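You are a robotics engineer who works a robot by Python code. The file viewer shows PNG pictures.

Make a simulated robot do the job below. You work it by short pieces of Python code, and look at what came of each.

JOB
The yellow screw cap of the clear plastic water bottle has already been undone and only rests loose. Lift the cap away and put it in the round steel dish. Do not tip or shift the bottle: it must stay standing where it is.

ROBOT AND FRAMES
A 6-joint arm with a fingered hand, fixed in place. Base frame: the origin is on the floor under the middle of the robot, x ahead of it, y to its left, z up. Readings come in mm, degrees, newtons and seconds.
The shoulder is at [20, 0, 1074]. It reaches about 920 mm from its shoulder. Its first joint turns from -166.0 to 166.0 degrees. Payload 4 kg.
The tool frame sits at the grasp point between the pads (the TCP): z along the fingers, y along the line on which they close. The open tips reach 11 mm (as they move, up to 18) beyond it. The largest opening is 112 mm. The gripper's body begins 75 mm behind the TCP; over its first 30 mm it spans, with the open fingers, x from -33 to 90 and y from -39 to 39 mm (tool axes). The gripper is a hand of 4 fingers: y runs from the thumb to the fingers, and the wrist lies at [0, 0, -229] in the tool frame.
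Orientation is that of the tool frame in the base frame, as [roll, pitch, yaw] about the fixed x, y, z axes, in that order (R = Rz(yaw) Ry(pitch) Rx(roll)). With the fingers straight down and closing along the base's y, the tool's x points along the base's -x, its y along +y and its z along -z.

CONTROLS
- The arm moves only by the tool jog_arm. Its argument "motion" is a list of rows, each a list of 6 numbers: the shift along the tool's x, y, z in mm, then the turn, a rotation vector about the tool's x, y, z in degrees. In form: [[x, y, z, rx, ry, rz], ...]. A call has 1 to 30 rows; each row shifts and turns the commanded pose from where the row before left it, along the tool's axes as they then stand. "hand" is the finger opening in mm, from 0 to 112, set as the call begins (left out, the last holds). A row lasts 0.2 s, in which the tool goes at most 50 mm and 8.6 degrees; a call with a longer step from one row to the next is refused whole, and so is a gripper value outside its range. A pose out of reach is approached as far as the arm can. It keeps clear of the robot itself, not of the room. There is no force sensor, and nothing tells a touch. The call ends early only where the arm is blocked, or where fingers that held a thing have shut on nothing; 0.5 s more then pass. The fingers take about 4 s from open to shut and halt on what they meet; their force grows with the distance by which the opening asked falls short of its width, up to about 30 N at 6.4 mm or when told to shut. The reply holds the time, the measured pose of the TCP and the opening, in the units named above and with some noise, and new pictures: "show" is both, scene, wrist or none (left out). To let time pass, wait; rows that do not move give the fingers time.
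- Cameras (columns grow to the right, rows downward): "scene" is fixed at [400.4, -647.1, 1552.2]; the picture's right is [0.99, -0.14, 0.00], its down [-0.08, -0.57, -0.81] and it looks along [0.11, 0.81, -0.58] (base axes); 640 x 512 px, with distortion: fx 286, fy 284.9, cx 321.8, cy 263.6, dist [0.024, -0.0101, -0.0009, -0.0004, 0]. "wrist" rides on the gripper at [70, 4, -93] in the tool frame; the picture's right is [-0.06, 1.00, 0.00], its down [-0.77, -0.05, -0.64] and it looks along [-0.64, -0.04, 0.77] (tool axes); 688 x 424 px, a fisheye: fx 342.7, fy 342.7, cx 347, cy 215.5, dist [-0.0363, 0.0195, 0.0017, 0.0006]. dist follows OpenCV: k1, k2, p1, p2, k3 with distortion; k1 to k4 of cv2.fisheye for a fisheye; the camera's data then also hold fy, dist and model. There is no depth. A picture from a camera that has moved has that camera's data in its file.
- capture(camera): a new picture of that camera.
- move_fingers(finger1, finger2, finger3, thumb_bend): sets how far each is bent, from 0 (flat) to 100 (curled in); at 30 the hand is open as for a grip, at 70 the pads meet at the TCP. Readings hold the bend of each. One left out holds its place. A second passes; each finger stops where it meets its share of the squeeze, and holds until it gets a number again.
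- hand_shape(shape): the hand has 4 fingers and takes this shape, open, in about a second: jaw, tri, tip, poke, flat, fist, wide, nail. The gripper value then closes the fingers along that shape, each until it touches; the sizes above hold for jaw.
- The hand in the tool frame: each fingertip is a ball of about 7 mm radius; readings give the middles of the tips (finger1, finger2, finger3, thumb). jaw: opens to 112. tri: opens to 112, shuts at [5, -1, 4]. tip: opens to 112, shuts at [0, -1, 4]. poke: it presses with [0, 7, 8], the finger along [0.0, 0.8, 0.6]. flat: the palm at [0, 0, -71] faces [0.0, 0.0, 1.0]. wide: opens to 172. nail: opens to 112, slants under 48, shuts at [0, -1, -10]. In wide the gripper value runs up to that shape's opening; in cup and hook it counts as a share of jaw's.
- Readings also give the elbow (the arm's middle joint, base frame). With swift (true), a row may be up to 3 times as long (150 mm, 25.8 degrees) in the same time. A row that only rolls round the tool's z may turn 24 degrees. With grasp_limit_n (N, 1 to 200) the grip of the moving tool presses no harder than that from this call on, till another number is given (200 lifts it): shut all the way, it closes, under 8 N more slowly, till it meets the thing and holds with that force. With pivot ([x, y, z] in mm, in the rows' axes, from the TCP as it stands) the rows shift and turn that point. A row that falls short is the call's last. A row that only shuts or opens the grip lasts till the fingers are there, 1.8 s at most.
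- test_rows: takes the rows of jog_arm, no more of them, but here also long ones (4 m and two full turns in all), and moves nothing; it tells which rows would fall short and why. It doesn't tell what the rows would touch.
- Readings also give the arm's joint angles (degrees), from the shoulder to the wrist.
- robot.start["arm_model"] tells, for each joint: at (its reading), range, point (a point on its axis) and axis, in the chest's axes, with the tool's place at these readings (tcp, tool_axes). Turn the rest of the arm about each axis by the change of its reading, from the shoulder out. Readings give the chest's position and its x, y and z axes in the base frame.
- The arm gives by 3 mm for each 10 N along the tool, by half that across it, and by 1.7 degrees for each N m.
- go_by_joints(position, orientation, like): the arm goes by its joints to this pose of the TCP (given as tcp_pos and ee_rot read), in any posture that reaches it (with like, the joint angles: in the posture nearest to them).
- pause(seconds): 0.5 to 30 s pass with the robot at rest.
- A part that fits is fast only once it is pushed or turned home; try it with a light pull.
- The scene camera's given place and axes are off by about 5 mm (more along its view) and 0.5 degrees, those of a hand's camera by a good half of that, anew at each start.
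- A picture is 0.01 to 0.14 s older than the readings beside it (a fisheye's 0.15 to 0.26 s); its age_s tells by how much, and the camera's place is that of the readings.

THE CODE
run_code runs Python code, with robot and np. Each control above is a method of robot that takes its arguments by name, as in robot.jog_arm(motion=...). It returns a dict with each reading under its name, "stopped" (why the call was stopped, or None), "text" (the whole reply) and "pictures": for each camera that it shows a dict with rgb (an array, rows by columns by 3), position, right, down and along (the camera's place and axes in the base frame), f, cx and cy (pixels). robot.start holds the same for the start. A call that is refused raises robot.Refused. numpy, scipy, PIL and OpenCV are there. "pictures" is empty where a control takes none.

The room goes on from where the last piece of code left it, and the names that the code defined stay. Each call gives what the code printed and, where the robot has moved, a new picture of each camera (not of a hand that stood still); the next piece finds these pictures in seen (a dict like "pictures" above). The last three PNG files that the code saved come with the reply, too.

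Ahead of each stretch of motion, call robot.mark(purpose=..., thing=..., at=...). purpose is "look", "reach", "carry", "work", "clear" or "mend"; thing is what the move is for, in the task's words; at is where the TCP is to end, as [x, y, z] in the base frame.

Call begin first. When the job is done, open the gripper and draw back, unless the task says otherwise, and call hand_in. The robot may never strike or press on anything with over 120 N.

Request:
begin()

```text
The code runs in /workdir/runs/start0.
t: 0.0
tcp_pos: [199.4, 258.1, 1336.8]
ee_rot: [-179.9, 0.0, -180.0]
width: 112.1
shape: jaw
bend: [30.0, 30.0, 30.0, 30.0]
fingertips: [[18.7, 61.8, 4.6], [-0.5, 62.6, 5.5], [-19.3, 62.2, 4.8], [-0.4, -64.3, 2.4]]
joint angles: [-55.2, -1.2, 0.0, 78.7, 0.2, 102.5, -34.9]
elbow: [36.6, 23.9, 1462.3]
chest position: [-0.3, -0.1, 1074.7]
chest axes: [[1.0, -0.0002, 0.0], [0.0002, 1.0, 0.0], [0.0, 0.0, 1.0]]
at 0 s; pictures: scene, wrist
```

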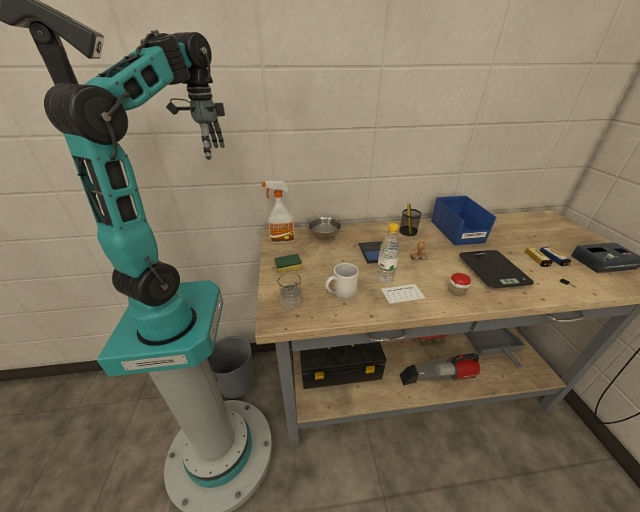

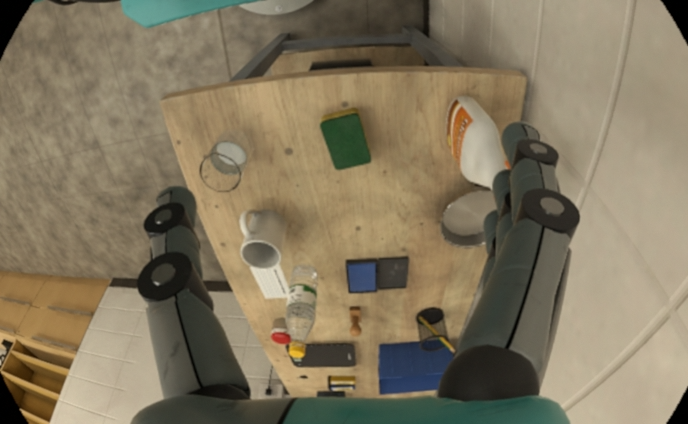

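```python
import cv2, json
from PIL import Image
S=robot.start
print(S.keys())
print(S['arm_model'])
for k,p in S['pictures'].items():
    print(k,{a:(b if a!='rgb' else b.shape) for a,b in p.items()})
def crop(p,x0,y0,x1,y1,s,name):
    im=Image.fromarray(p['rgb'] if isinstance(p,dict) else p).crop((x0,y0,x1,y1)).resize(((x1-x0)*s,(y1-y0)*s),Image.BICUBIC); im.save(name)
sc0=S['pictures']['scene']; w0=S['pictures']['wrist']
crop(sc0,290,195,430,305,8,'a.png')
crop(w0,240,240,380,390,7,'b.png')
```

```text
dict_keys(['stopped', 'text', 't', 'tcp_pos', 'ee_rot', 'width', 'shape', 'bend', 'fingertips', 'joint angles', 'elbow', 'chest position', 'chest axes', 'pictures', 'arm_model'])
{'at': [-55.24, -1.21, 0.0, 78.68, 0.16, 102.53, -34.92], 'range': [[-164.0, 164.0], [-84.0, 118.0], [0.0, 0.0], [2.0, 147.0], [-84.0, 84.0], [-115.0, 115.0], [-172.0, 172.0]], 'point': [[20.0, 0.0, -164.7], [20.0, 0.0, 0.0], [18.6, -2.0, 116.5], [36.6, 23.9, 389.2], [156.6, 196.8, 474.1], [200.0, 258.9, 491.0], [199.9, 258.9, 421.0]], 'axis': [[0.0, 0.0, -1.0], [-0.8215, 0.5702, 0.0], [0.0, 0.0, 0.0], [-0.8215, 0.5702, 0.0], [0.1237, 0.1783, -0.9762], [-0.8199, 0.5725, 0.0006], [-0.0005, 0.0004, -1.0]], 'slides': [False, False, False, False, False, False, False], 'tcp': [199.9, 259.0, 262.3], 'tool_axes': [[-1.0, 0.0, 0.0005], [0.0, 1.0, 0.0004], [-0.0005, 0.0004, -1.0]]}
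scene {'position': array([ 400.4, -647.1, 1552.2]), 'right': array([ 0.9906, -0.1366,  0.    ]), 'down': array([-0.0792, -0.5749, -0.8144]), 'along': array([ 0.1112,  0.8068, -0.5803]), 'f': 286.0, 'cx': 321.8, 'cy': 263.6, 'fy': 284.9, 'dist': array([ 0.024 , -0.0101, -0.0009, -0.0004,  0.    ]), 'model': 'radial', 'age_s': 0.066, 'rgb': (512, 640, 3)}
wrist {'position': array([ 128.9,  261.5, 1429.5]), 'right': array([ 6.410e-02,  9.979e-01, -6.000e-04]), 'down': array([ 0.7652, -0.0488,  0.642 ]), 'along': array([ 0.6407, -0.0416, -0.7667]), 'f': 342.7, 'cx': 347.0, 'cy': 215.5, 'fy': 342.7, 'dist': array([-0.0363,  0.0195,  0.0017,  0.0006]), 'model': 'fisheye', 'age_s': 0.199, 'rgb': (424, 688, 3)}
at 0 s; pictures: a.png, b.png
```

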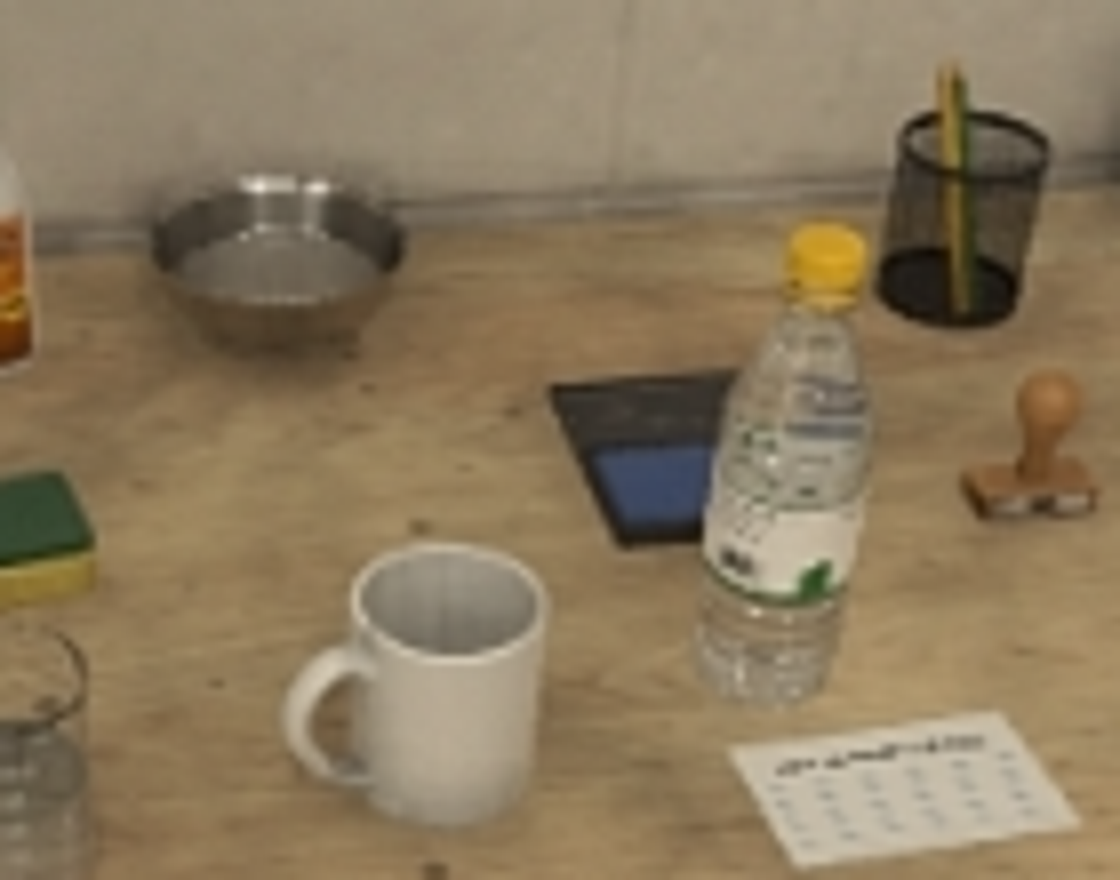

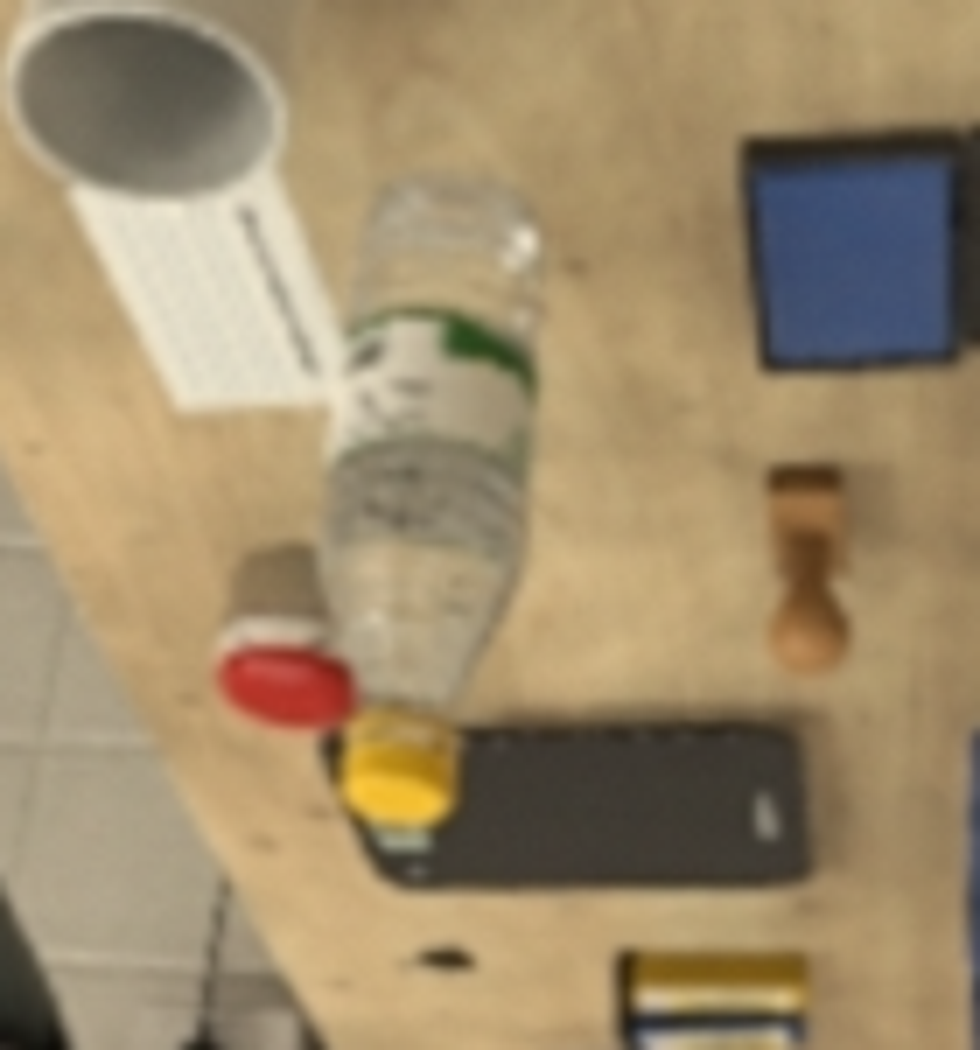

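```python
from scipy.spatial.transform import Rotation as Rot
def KK(p): return np.array([[p['f'],0,p['cx']],[0,p['fy'],p['cy']],[0,0,1.]])
def RR(p): return np.array([p['right'],p['down'],p['along']]).T
def ray(p,uv):
    a=np.array(uv,float).reshape(1,1,2)
    if p['model']=='fisheye': n=cv2.fisheye.undistortPoints(a,KK(p),np.array(p['dist'],float))
    else: n=cv2.undistortPoints(a,KK(p),np.array(p['dist'],float))
    d=RR(p)@np.array([*n.ravel(),1]); return np.array(p['position'],float),d/np.linalg.norm(d)
def proj(p,X):
    X=np.atleast_2d(np.array(X,float)); c=(X-p['position'])@RR(p)
    if p['model']=='fisheye': u,_=cv2.fisheye.projectPoints(c.reshape(-1,1,3),np.zeros(3),np.zeros(3),KK(p),np.array(p['dist'],float))
    else: u,_=cv2.projectPoints(c.reshape(-1,1,3),np.zeros(3),np.zeros(3),KK(p),np.array(p['dist'],float))
    return u.reshape(-1,2)
def tri(*obs):
    A=np.zeros((3,3));b=np.zeros(3);rs=[ray(p,uv) for p,uv in obs]
    for o,d in rs:
        M=np.eye(3)-np.outer(d,d);A+=M;b+=M@o
    X=np.linalg.solve(A,b)
    return X.round(1),[round(float(np.linalg.norm(np.cross(X-o,d))),1) for o,d in rs]
def atz(p,uv,z):
    o,d=ray(p,uv);return (o+d*(z-o[2])/d[2]).round(1)
def U(x0,y0,s): return lambda x,y:(x0+(x+.5)/s-.5,y0+(y+.5)/s-.5)
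a=U(290,195,8);b=U(240,240,7)
print('cap top',tri((sc0,a(828,245)),(w0,b(398,797))))
print('pad corner',tri((sc0,a(618,543)),(w0,b(745,145))))
print('card far-left',tri((sc0,a(1081,824)),(w0,b(178,409))))
print('mug',tri((sc0,a(450,600)),(w0,b(148,103))))
print('stamp',tri((sc0,a(1050,400)),(w0,b(810,632))))
crop(w0,420,80,540,260,6,'b.png')
crop(sc0,240,170,380,350,6,'a.png')
```

```text
cap top (array([ 733.4,  123.3, 1123.8]), [1.8, 1.8])
pad corner (array([694.5, 223.5, 912.2]), [2.5, 2.5])
card far-left (array([830.2,   2.2, 912.5]), [1.9, 1.9])
mug (array([ 575.2,   72.1, 1001. ]), [3.3, 3.3])
stamp (array([905.6, 233.7, 968.5]), [2.9, 2.9])
at 0 s; pictures: b.png, a.png
```

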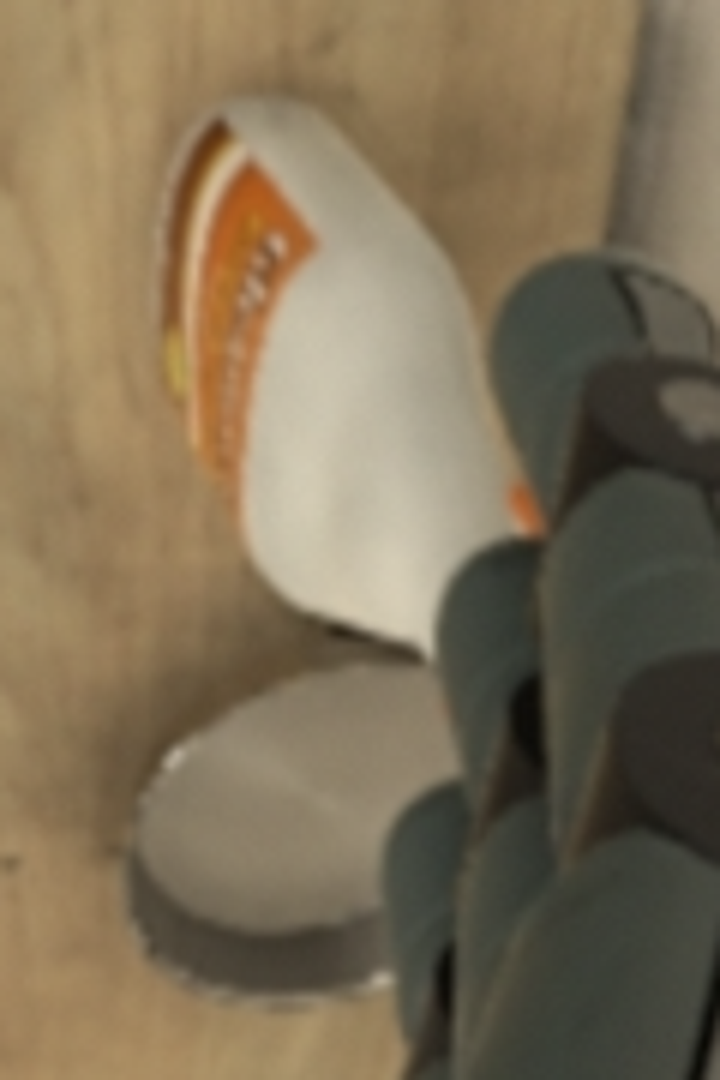

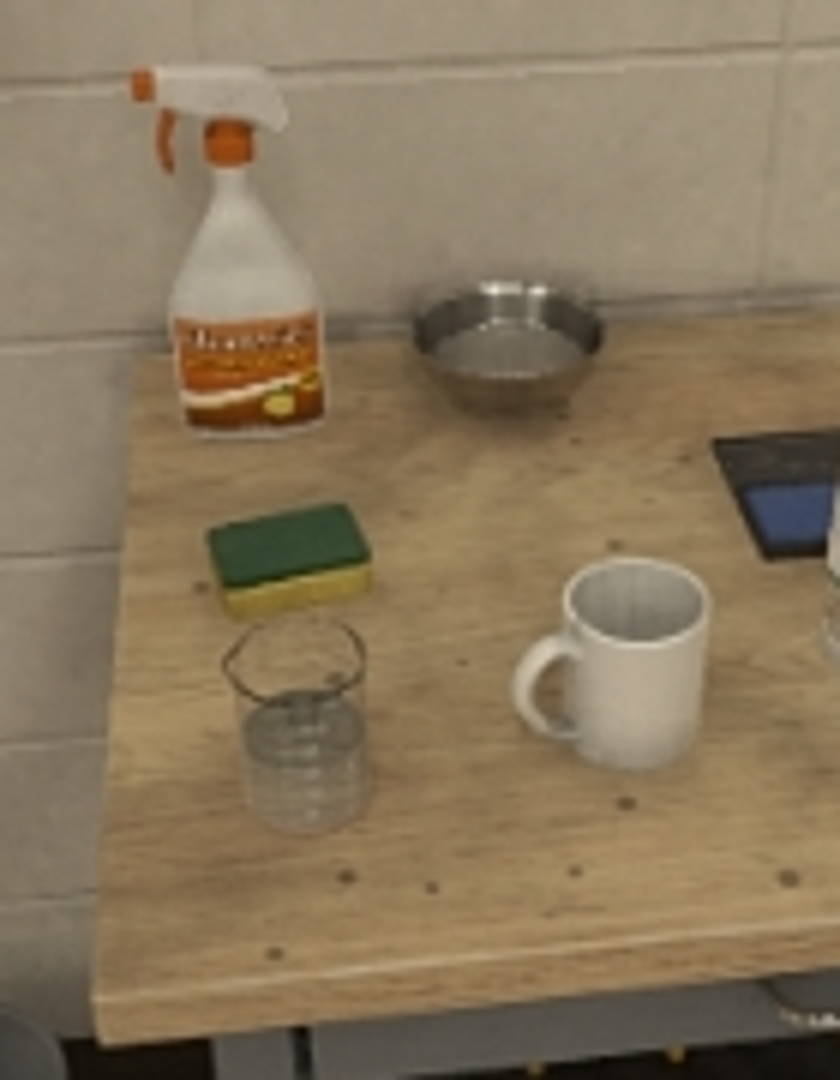

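```python
from scipy.optimize import least_squares
def circ(c,r,n=360):
    t=np.linspace(0,2*np.pi,n);return np.c_[c[0]+r*np.cos(t),c[1]+r*np.sin(t),np.full(n,c[2])]
def fitc(obs,x0):
    def res(x):
        out=[]
        for p,pts in obs:
            u=proj(p,circ(x[:3],x[3],1440))
            for q in pts: out.append(np.linalg.norm(u-q,axis=1).min())
        return out
    r=least_squares(res,x0,diff_step=1e-4);return r.x.round(1),np.round(r.fun,1)
c=U(420,80,6)
ds=[a(*q) for q in [(152,243),(406,238),(280,177),(280,306),(190,287),(370,285),(195,197),(365,195)]]
dw=[c(*q) for q in [(128,865),(175,757),(270,1003),(160,960),(380,985),(270,695),(380,662)]]
print(fitc([(sc0,ds),(w0,dw)],[560,440,950,65]))
d=U(240,170,6)
print('spray base',atz(sc0,d(255,432),910),'table back',atz(sc0,d(135,355),910),atz(w0,(527,72),910),atz(sc0,d(800,308),910))
print('bottle base',atz(sc0,a(765,668),910))
def pose(r): return np.array(r['tcp_pos'],float),Rot.from_euler('xyz',r['ee_rot'],degrees=True)
def rows_from(p0,R0,poses):
    out=[]
    for p,R in poses:
        out.append([*R0.inv().apply(np.array(p)-p0),*(R0.inv()*R).as_rotvec(degrees=True)]);p0,R0=np.array(p),R
    return [[float(v) for v in r] for r in out]
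p0,R0=pose(S)
Rd=Rot.from_matrix(np.diag([-1,1,-1.]))
for z in (1120,1160,1200):
    print(z,robot.test_rows(motion=rows_from(p0,R0,[([733,123,z],Rd)]))['text'])
```

```text
(array([562.8, 489.2, 946.1,  74. ]), array([1.8, 1. , 1.3, 0.6, 1.4, 0.4, 0.1, 1.4, 0.1, 1. , 0.6, 0.1, 0.7,
       0.2, 0.6]))
spray base [375.4 432.8 910. ] table back [286.1 562.  910. ] [269.6 554.  910. ] [820.4 569.2 910. ]
bottle base [737.7 125.  910. ]
1120 would fall short: row 1 (row 1: the arm is stretched; short by 127.0 mm and 0.0 degrees; no clear posture reaches the last pose from here)
fingertips at the last pose, as now bent (base frame): [[714.0, 186.0, 1114.0], [733.0, 186.0, 1114.0], [752.0, 186.0, 1114.0], [733.0, 60.0, 1116.0]]
1160 would fall short: row 1 (row 1: joint 5 at its end (1 is at the shoulder); short by 151.0 mm and 0.0 degrees; no clear posture reaches the last pose from here)
fingertips at the last pose, as now bent (base frame): [[714.0, 186.0, 1154.0], [733.0, 186.0, 1154.0], [752.0, 186.0, 1154.0], [733.0, 60.0, 1156.0]]
1200 would fall short: row 1 (row 1: joint 5 at its end (1 is at the shoulder); short by 177.0 mm and 0.0 degrees; no clear posture reaches the last pose from here)
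fingertips at the last pose, as now bent (base frame): [[714.0, 186.0, 1194.0], [733.0, 186.0, 1194.0], [752.0, 186.0, 1194.0], [733.0, 60.0, 1196.0]]
at 0 s; pictures: scene, wrist
```

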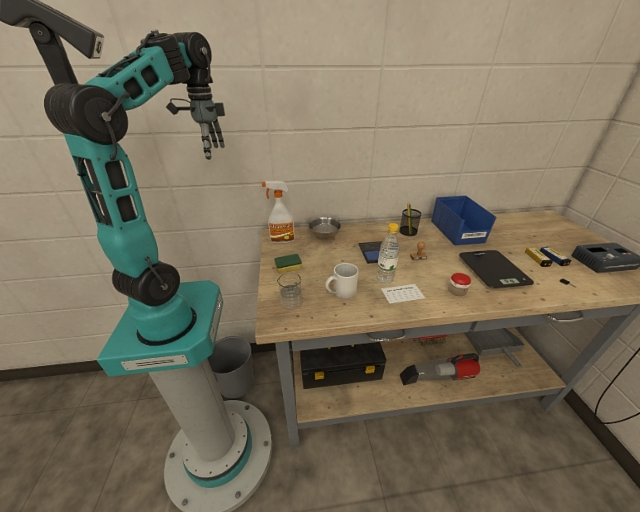

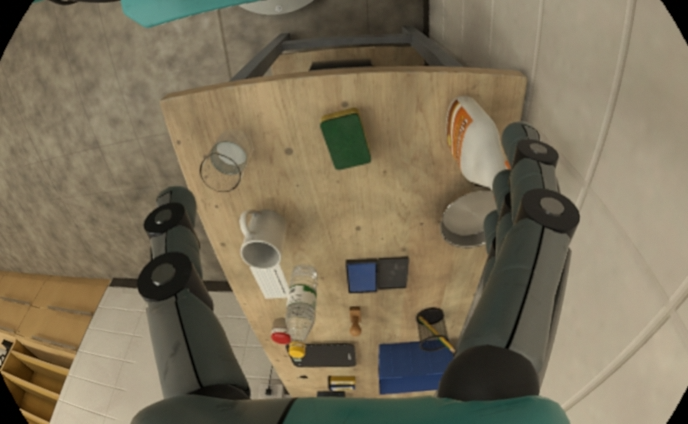

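```python
def ori(az,th): return Rot.from_euler('z',az,degrees=True)*Rot.from_euler('y',-th,degrees=True)*Rd
for th in (22,26,30,35):
    R=ori(10,th)
    print(th,robot.test_rows(motion=rows_from(p0,R0,[([695,117,1185],R),([730,123,1125],R),([730,123,1165],R)]))['text'].split('\n')[0])
for az,th in ((42,15),(42,20),(55,20),(55,25),(70,25),(70,30),(30,25)):
    R=ori(az,th)
    print(az,th,robot.test_rows(motion=rows_from(p0,R0,[([730,123,1165],ori(10,30)),([563,470,1020],R),([560,480,930],R)]))['text'].split('\n')[0])
# spray head
for q in [(130,85),(288,120),(230,66),(230,145)]:
    o,dd=ray(sc0,d(*q)); print((o+dd*(455-o[1])/dd[1]).round())
```

```text
22 would fall short: row 1, 3 (row 1: joint 4 at its end (1 is at the shoulder); short by 292.0 mm and 14.0 degrees; no clear posture reaches the last pose from here; it does with the tool turned by [3.0, -15.0, 0.0] degrees about the base axes)
26 would fall short: row 1, 2 (row 1: joint 4 at its end (1 is at the shoulder); short by 340.0 mm and 18.0 degrees; another posture of the arm reaches the last pose)
30 would fall short: row 1, 2, 3 (row 1: joint 4 at its end (1 is at the shoulder); short by 364.0 mm and 22.0 degrees; another posture of the arm reaches the last pose)
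35 would fall short: row 1, 2, 3 (row 1: joint 4 at its end (1 is at the shoulder); short by 383.0 mm and 26.0 degrees; another posture of the arm reaches the last pose)
42 15 would fall short: row 1, 2, 3 (row 1: joint 4 at its end (1 is at the shoulder); short by 394.0 mm and 22.0 degrees; another posture of the arm reaches the last pose)
42 20 would fall short: row 1, 2, 3 (row 1: joint 4 at its end (1 is at the shoulder); short by 394.0 mm and 22.0 degrees; another posture of the arm reaches the last pose)
55 20 would fall short: row 1, 2, 3 (row 1: joint 4 at its end (1 is at the shoulder); short by 394.0 mm and 22.0 degrees; another posture of the arm reaches the last pose)
55 25 would fall short: row 1, 2, 3 (row 1: joint 4 at its end (1 is at the shoulder); short by 394.0 mm and 22.0 degrees; another posture of the arm reaches the last pose)
70 25 would fall short: row 1, 2, 3 (row 1: joint 4 at its end (1 is at the shoulder); short by 394.0 mm and 22.0 degrees; another posture of the arm reaches the last pose)
70 30 would fall short: row 1, 2, 3 (row 1: joint 4 at its end (1 is at the shoulder); short by 394.0 mm and 22.0 degrees; another posture of the arm reaches the last pose)
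30 25 would fall short: row 1, 2, 3 (row 1: joint 4 at its end (1 is at the shoulder); short by 394.0 mm and 22.0 degrees; another posture of the arm reaches the last pose)
[ 317.  455. 1162.]
[ 416.  455. 1133.]
[ 381.  455. 1171.]
[ 376.  455. 1118.]
at 0 s; pictures: scene, wrist
```

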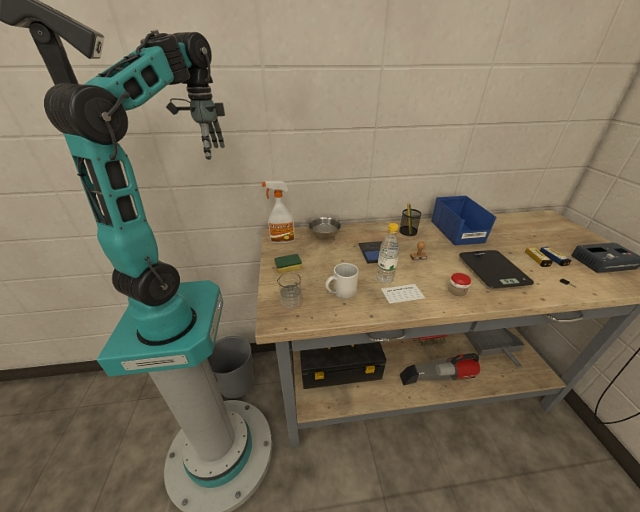

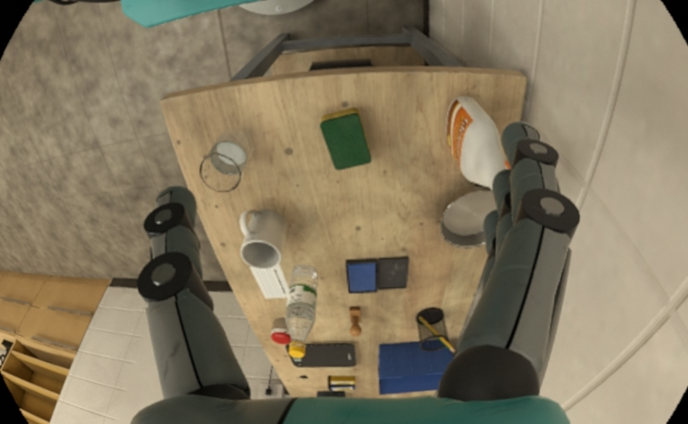

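```python
AM=S['arm_model'];CH=np.array(S['chest position'])
def fk(q,pts=False):
    R=Rot.identity();t=np.zeros(3);P=[]
    for i in range(7):
        ax=np.array(AM['axis'][i]);pt=np.array(AM['point'][i]);P.append(R.apply(pt)+t+CH)
        if np.linalg.norm(ax)<.5: continue
        Ri=Rot.from_rotvec(ax/np.linalg.norm(ax)*np.radians(q[i]-AM['at'][i]))
        t=R.apply(pt-Ri.apply(pt))+t;R=R*Ri
    p=R.apply(AM['tcp'])+t+CH;Rt=R*Rot.from_matrix(np.array(AM['tool_axes']).T)
    return (p,Rt,np.array(P)) if pts else (p,Rt)
idx=[0,1,3,4,5,6];rg=np.array(AM['range'])[idx]
def ik(p,R,q0):
    def full(x): q=np.zeros(7);q[idx]=x;return q
    def res(x):
        pp,Rr=fk(full(x));return np.r_[pp-p,5*(R.inv()*Rr).as_rotvec(degrees=True)]
    r=least_squares(res,np.array(q0,float)[idx],bounds=(rg[:,0],rg[:,1]));return full(r.x).round(1),round(float(np.linalg.norm(r.fun)),1)
qg=[-10,50,0,50,0,60,-90]
for th in (26,30,35,40):
    for p in ([690,116,1180],[730,123,1125],[730,123,1160]):
        print(th,p,ik(np.array(p),ori(10,th),qg))
for az,th in ((42,20),(42,25),(42,30),(55,25),(55,30),(70,30),(70,35)):
    q,e=ik(np.array([558,478,930]),ori(az,th),[-42,70,0,50,0,50,-90]);print(az,th,q,e,fk(q,True)[2][3:].round().tolist())
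```

```text
26 [690, 116, 1180] (array([ -9.8,  40. ,   0. ,  49.9,  -0.2,  64. , -90. ]), 0.0)
26 [730, 123, 1125] (array([ -9.8,  49.2,   0. ,  42.2,  -0.2,  62.6, -90. ]), 0.0)
26 [730, 123, 1160] (array([ -9.8,  51.4,   0. ,  30.8,  -0.3,  71.8, -89.9]), 0.0)
30 [690, 116, 1180] (array([ -9.8,  36.8,   0. ,  57.5,  -0.2,  55.7, -90. ]), 0.0)
30 [730, 123, 1125] (array([ -9.8,  45.4,   0. ,  51.3,  -0.2,  53.3, -90. ]), 0.0)
30 [730, 123, 1160] (array([ -9.8,  46. ,   0. ,  43.4,  -0.2,  60.6, -90. ]), 0.0)
35 [690, 116, 1180] (array([ -9.8,  33.5,   0. ,  65.6,  -0.2,  45.9, -90.1]), 0.0)
35 [730, 123, 1125] (array([ -9.8,  41.9,   0. ,  60.2,  -0.2,  42.9, -90.1]), 0.0)
35 [730, 123, 1160] (array([ -9.8,  41.6,   0. ,  54.1,  -0.2,  49.3, -90. ]), 0.0)
40 [690, 116, 1180] (array([ -9.7,  30.9,   0. ,  72.6,  -0.2,  36.6, -90.1]), 0.0)
40 [730, 123, 1125] (array([ -9.8,  39.2,   0. ,  67.7,  -0.2,  33.1, -90.1]), 0.0)
40 [730, 123, 1160] (array([ -9.8,  38.4,   0. ,  62.5,  -0.2,  39.1, -90.1]), 0.0)
42 20 [-41.5  59.4   0.   56.   -0.2  44.6 -90.3] 0.0 [[284.0, 234.0, 1240.0], [448.0, 379.0, 1178.0], [500.0, 425.0, 1145.0], [518.0, 441.0, 1079.0]]
42 25 [-41.5  56.5   0.   64.   -0.3  34.5 -90.3] 0.0 [[278.0, 228.0, 1258.0], [436.0, 369.0, 1176.0], [486.0, 413.0, 1137.0], [508.0, 433.0, 1074.0]]
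42 30 [-41.5  54.4   0.   70.7  -0.3  24.9 -90.3] 0.0 [[273.0, 224.0, 1271.0], [426.0, 359.0, 1172.0], [473.0, 402.0, 1128.0], [499.0, 425.0, 1067.0]]
55 25 [ -38.5   57.2    0.    62.6   -8.5   35.9 -100. ] 0.0 [[291.0, 216.0, 1254.0], [458.0, 348.0, 1175.0], [503.0, 399.0, 1137.0], [520.0, 423.0, 1073.0]]
55 30 [ -37.9   55.1    0.    69.2   -9.5   26.5 -100.7] 0.0 [[288.0, 209.0, 1266.0], [450.0, 335.0, 1171.0], [493.0, 384.0, 1128.0], [513.0, 413.0, 1067.0]]
70 30 [ -34.1   57.7    0.    63.6  -20.2   31.9 -111.1] 0.0 [[308.0, 195.0, 1251.0], [483.0, 313.0, 1166.0], [519.0, 370.0, 1128.0], [531.0, 403.0, 1068.0]]
70 35 [ -33.    56.5    0.    68.9  -22.2   23.7 -112.4] 0.0 [[309.0, 188.0, 1258.0], [480.0, 299.0, 1159.0], [513.0, 355.0, 1117.0], [527.0, 393.0, 1060.0]]
at 0 s; pictures: none, as the robot has not moved
```

```python
Rg=ori(10,30)
ppre=np.array([696,117,1180.])
qpre,_=ik(ppre,Rg,qg);q0=np.array(AM['at'])
def ease(n):
    s=np.linspace(0,1,n+1)[1:];return 0.35*s+0.65*(3*s**2-2*s**3)
poses=[fk(q0+(qpre-q0)*s) for s in ease(18)]
poses[-1]=(ppre,Rg)
pc,Rc=fk(q0)
rows=rows_from(pc,Rc,poses)
print(pc,np.linalg.norm(np.array(rows)[:,:3],axis=1).max(),np.linalg.norm(np.array(rows)[:,3:],axis=1).max())
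print(np.array([p for p,_ in poses]).round())
print(robot.test_rows(motion=rows)['text'])
print(robot.test_rows(motion=rows+rows_from(ppre,Rg,[([730,123,1125],Rg),([730,123,1165],Rg),([640,330,1130],ori(38,30)),([558,478,1000],ori(62,28)),([558,478,930],ori(62,28))]))['text'])
```

```text
[ 199.6  258.9 1337. ] 42.92157936367089 2.547224686876113
[[ 211.  264. 1334.]
 [ 227.  270. 1331.]
 [ 249.  277. 1326.]
 [ 275.  283. 1320.]
 [ 305.  288. 1312.]
 [ 339.  290. 1304.]
 [ 376.  289. 1294.]
 [ 414.  285. 1284.]
 [ 454.  277. 1272.]
 [ 493.  264. 1260.]
 [ 531.  249. 1248.]
 [ 567.  230. 1236.]
 [ 599.  209. 1223.]
 [ 627.  187. 1212.]
 [ 652.  165. 1201.]
 [ 671.  146. 1192.]
 [ 686.  129. 1185.]
 [ 696.  117. 1180.]]
every row is in reach
fingertips at the last pose, as now bent (base frame): [[671.0, 176.0, 1166.0], [688.0, 179.0, 1175.0], [704.0, 182.0, 1185.0], [709.0, 54.0, 1177.0]]
every row is in reach
fingertips at the last pose, as now bent (base frame): [[497.0, 494.0, 916.0], [504.0, 509.0, 925.0], [512.0, 524.0, 934.0], [615.0, 449.0, 927.0]]
at 0 s; pictures: scene, wrist
```

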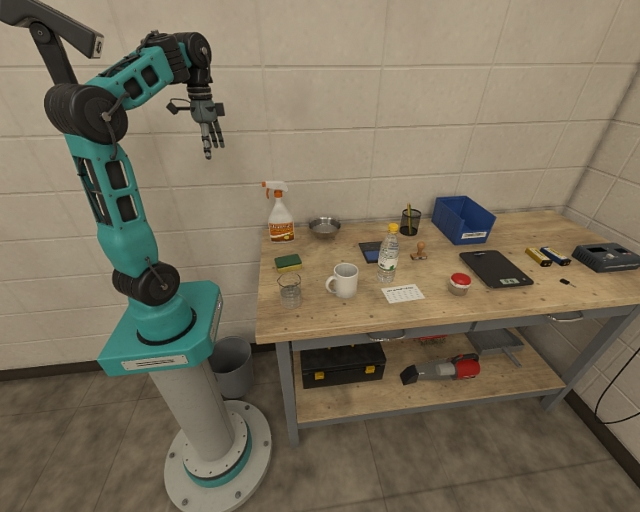

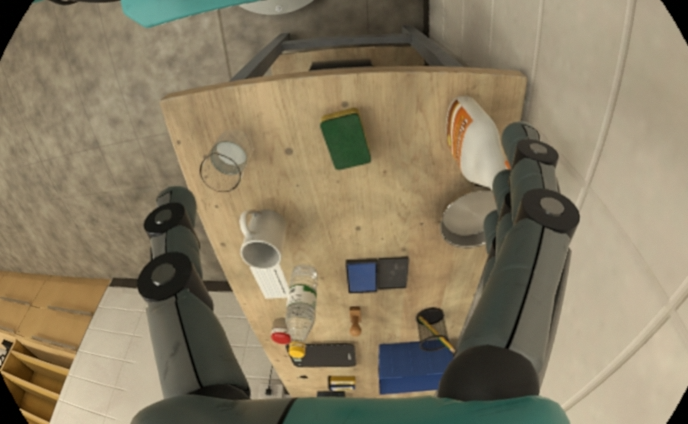

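```python
robot.mark(purpose='reach',thing='yellow screw cap',at=ppre.tolist())
r=robot.hand_shape(shape='tip');print(r['text'])
r1=robot.jog_arm(motion=rows,hand=50);print(r1['text'])
w1=robot.capture(camera='wrist')['pictures']['wrist'];sc1=robot.capture(camera='scene')['pictures']['scene']
crop(sc1,340,170,440,290,8,'a.png')
```

```text
t: 0.9
tcp_pos: [199.4, 258.1, 1336.8]
ee_rot: [-179.9, 0.0, -180.0]
width: 112.1
shape: tip
bend: [3.0, 30.0, 3.0, 27.0]
fingertips: [[19.0, 85.1, -8.7], [-0.5, 62.6, 5.5], [-18.6, 85.1, -9.4], [-0.4, -64.3, 2.4]]
joint angles: [-55.2, -1.2, 0.0, 78.7, 0.2, 102.5, -34.9]
elbow: [36.6, 23.9, 1462.3]
chest position: [-0.3, -0.1, 1074.7]
chest axes: [[1.0, 0.0, 0.0], [0.0, 1.0, 0.0], [0.0, 0.0, 1.0]]
t: 5.0
tcp_pos: [697.9, 117.7, 1178.5]
ee_rot: [-180.0, 30.1, -170.0]
width: 49.7
shape: tip
bend: [3.0, 52.0, 3.0, 52.0]
fingertips: [[19.9, 86.5, -9.6], [-0.3, 32.3, 4.3], [-18.8, 86.2, -10.2], [-0.3, -33.7, 3.3]]
joint angles: [-9.8, 38.2, 0.0, 55.2, 0.0, 56.5, -90.2]
elbow: [287.4, 44.5, 1358.0]
joints allow a turn about the tool's z of: [260.0, -80.0]
chest position: [-0.2, -0.2, 1074.7]
chest axes: [[1.0, 0.0, 0.0], [0.0, 1.0, 0.0001], [0.0, -0.0001, 1.0]]
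at 5 s; pictures: scene, wrist, a.png
```

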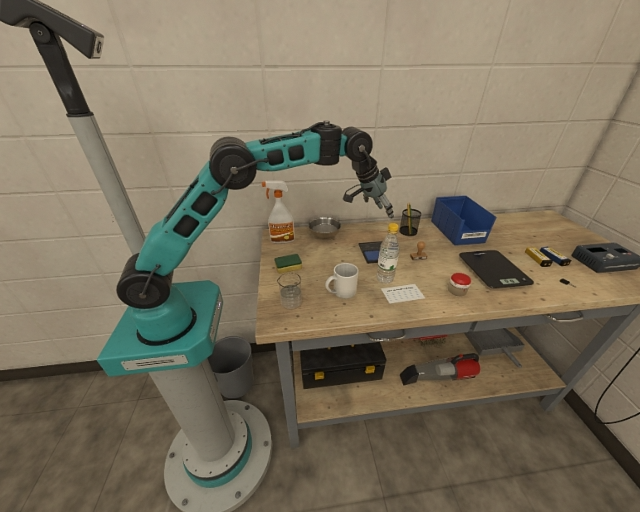

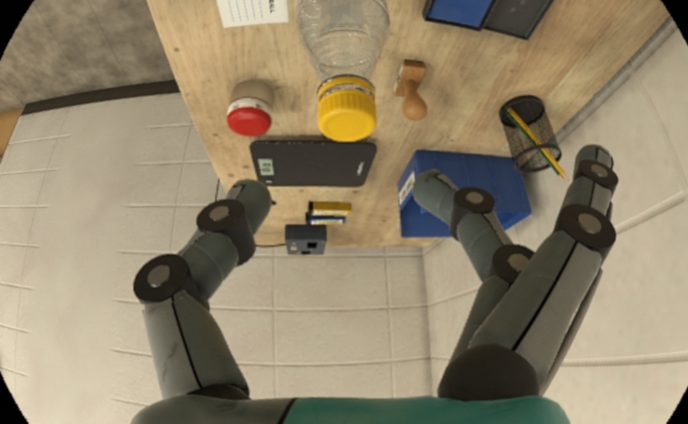

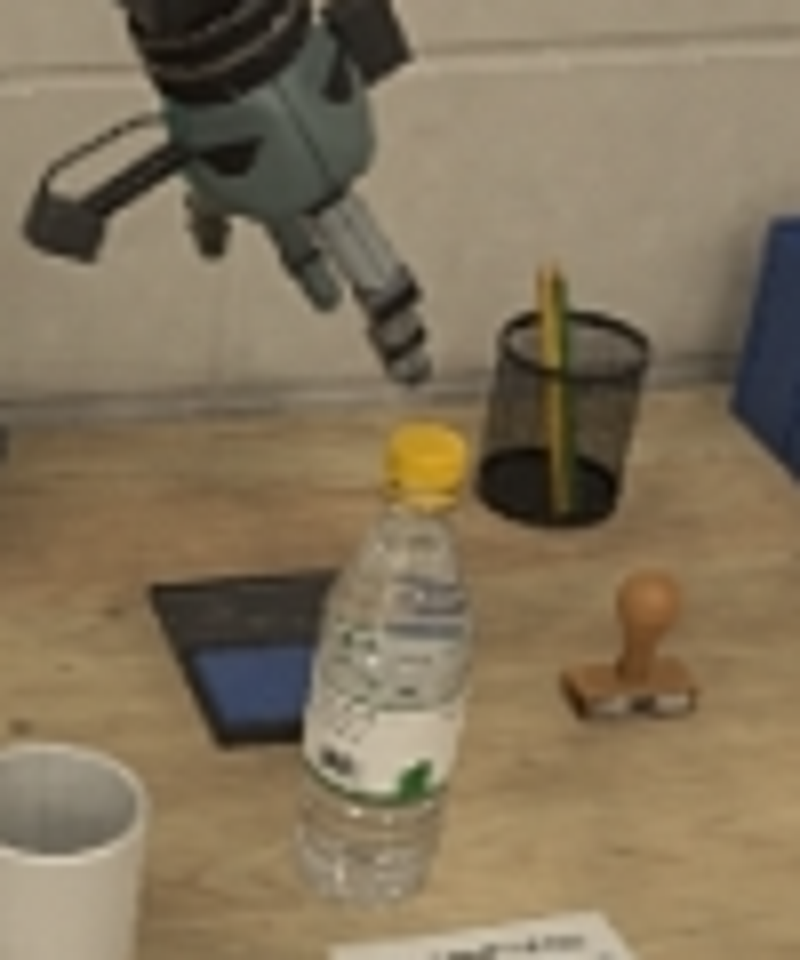

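```python
def avg(cam,n=6):
    rs=[robot.capture(camera=cam) for _ in range(n)];ps=[r['pictures'][cam] for r in rs]
    p=dict(ps[-1]);p['rgb']=np.mean([q['rgb'] for q in ps],0).astype(np.uint8)
    for k in ('position','right','down','along'): p[k]=np.mean([q[k] for q in ps],0)
    return p,rs[-1]
w1,rr=avg('wrist',3);sc1,_=avg('scene',3)
print(rr['text'])
print({k:w1[k] for k in ('position','right','down','along')})
p1,R1=pose(r1);tips=p1+R1.apply(r1['fingertips'])
print(tips,proj(w1,tips),proj(sc1,tips))
def overlay(p,x0,y0,x1,y1,s,name,curves=(),pts=()):
    im=np.array(Image.fromarray(p['rgb']).crop((x0,y0,x1,y1)).resize(((x1-x0)*s,(y1-y0)*s),Image.BICUBIC))
    f=lambda X:((proj(p,X)-[x0,y0]+.5)*s-.5).round().astype(np.int32)
    for cu in curves: cv2.polylines(im,[f(cu)],False,(255,0,255),1)
    for X in pts: cv2.drawMarker(im,tuple(int(v) for v in f(X)[0]),(255,0,0),cv2.MARKER_CROSS,14,1)
    Image.fromarray(im).save(name)
def ball(p,c,r):
    v=c-p['position'];v/=np.linalg.norm(v);e=np.cross(v,[0,0,1]);e/=np.linalg.norm(e);g=np.cross(v,e);t=np.linspace(0,2*np.pi,60)[:,None]
    return c+r*(np.cos(t)*e+np.sin(t)*g)
crop(w1,300,55,400,155,10,'a.png')
overlay(w1,210,130,490,250,5,'b.png',[ball(w1,t,7) for t in tips],tips)
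overlay(sc1,370,195,415,245,18,'c.png',[ball(sc1,t,7) for t in tips],tips)
```

```text
taken
{'position': array([ 591.4,  101.9, 1224. ]), 'right': array([-0.1194,  0.9923,  0.0304]), 'down': array([0.3413, 0.0123, 0.9399]), 'along': array([ 0.9324,  0.1226, -0.3401])}
[[ 661.18311693  199.06022479 1176.82538997]
 [ 694.67050036  149.92883164 1174.93030211]
 [ 693.91157927  204.52650776 1196.75294635]
 [ 705.63738842   84.84443352 1175.79545353]] [[598.29381478 159.44600237]
 [441.54445734 186.76617568]
 [565.81835983 241.728207  ]
 [258.48895569 197.46038985]] [[365.79721681 201.73188914]
 [380.28954976 207.97361478]
 [375.79173943 194.68415033]
 [390.60174464 216.69408853]]
at 5 s; pictures: a.png, b.png, c.png
```

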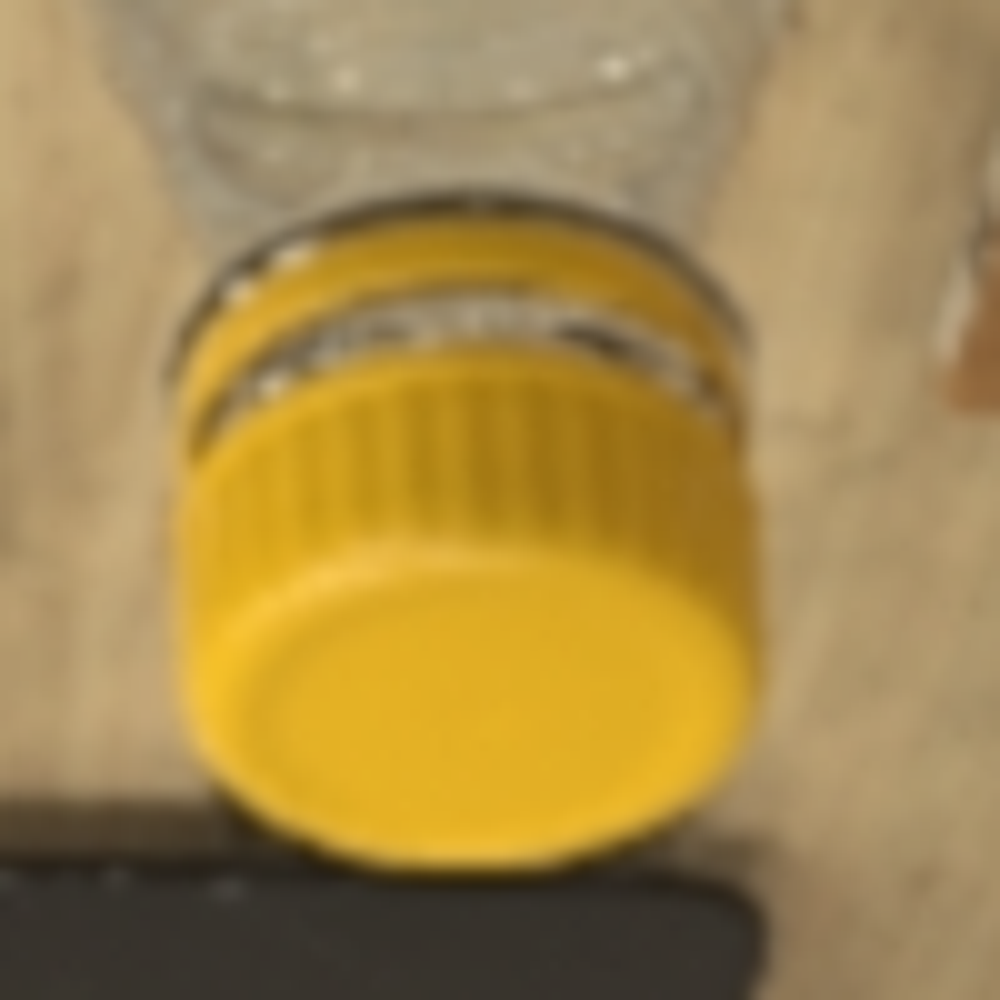

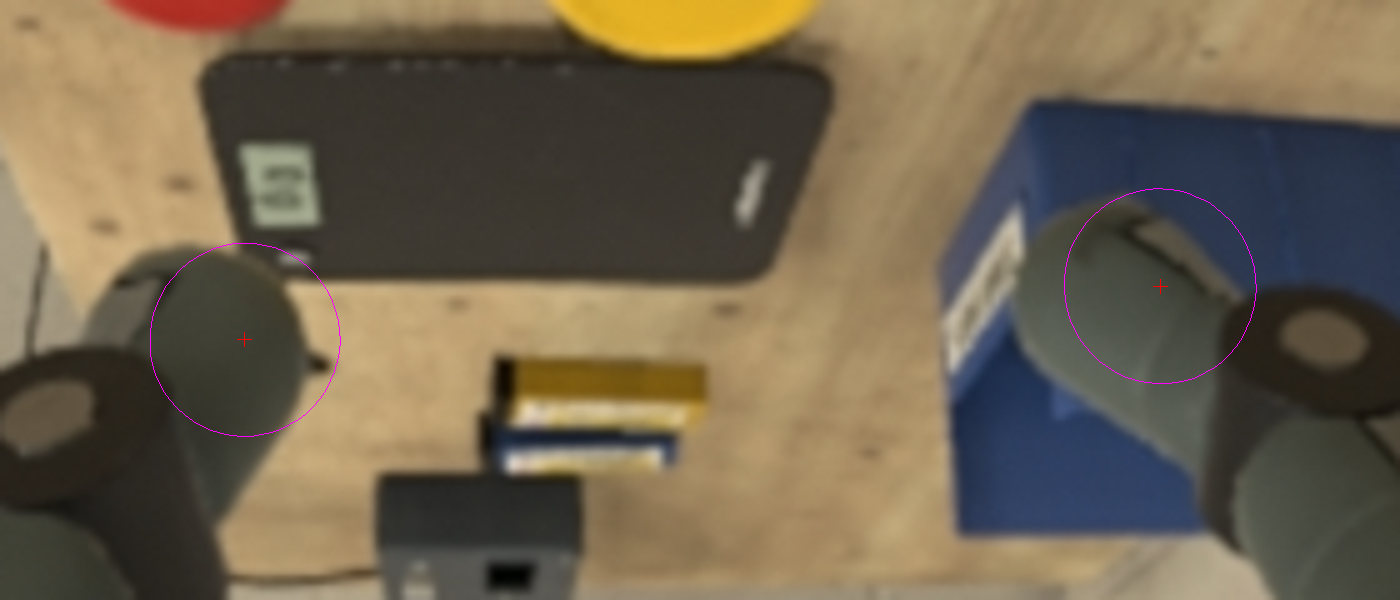

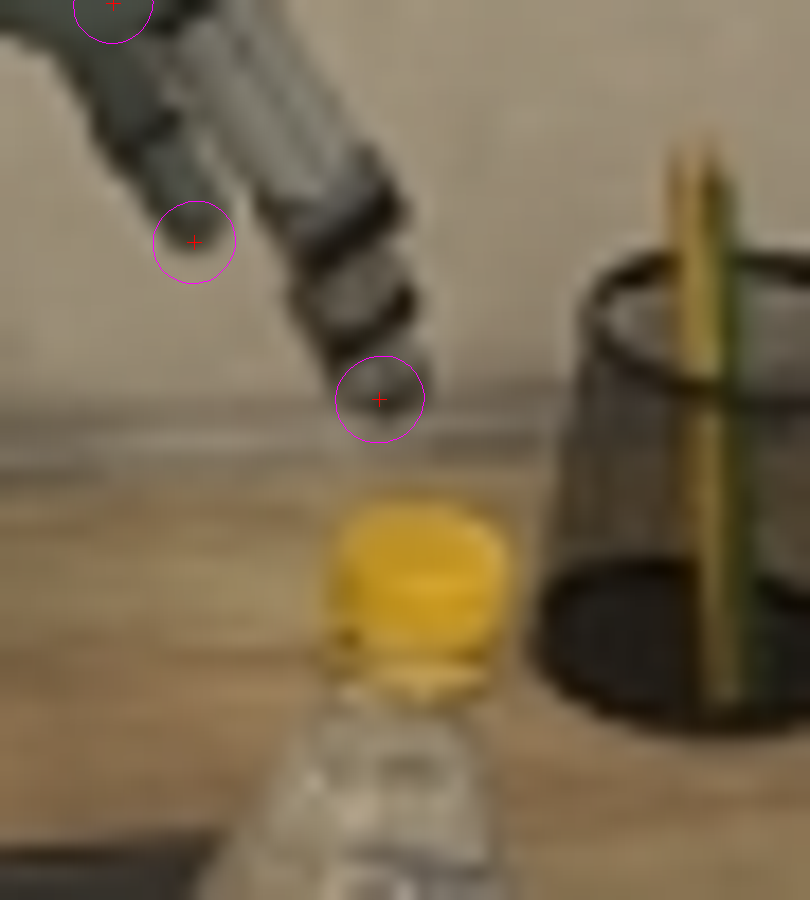

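```python
crop(w1,200,0,560,260,4,'a.png')
crop(sc1,350,230,550,310,7,'b.png')
crop(w0,250,245,420,400,7,'c.png')
```

```text
at 5 s; pictures: a.png, b.png, c.png
```

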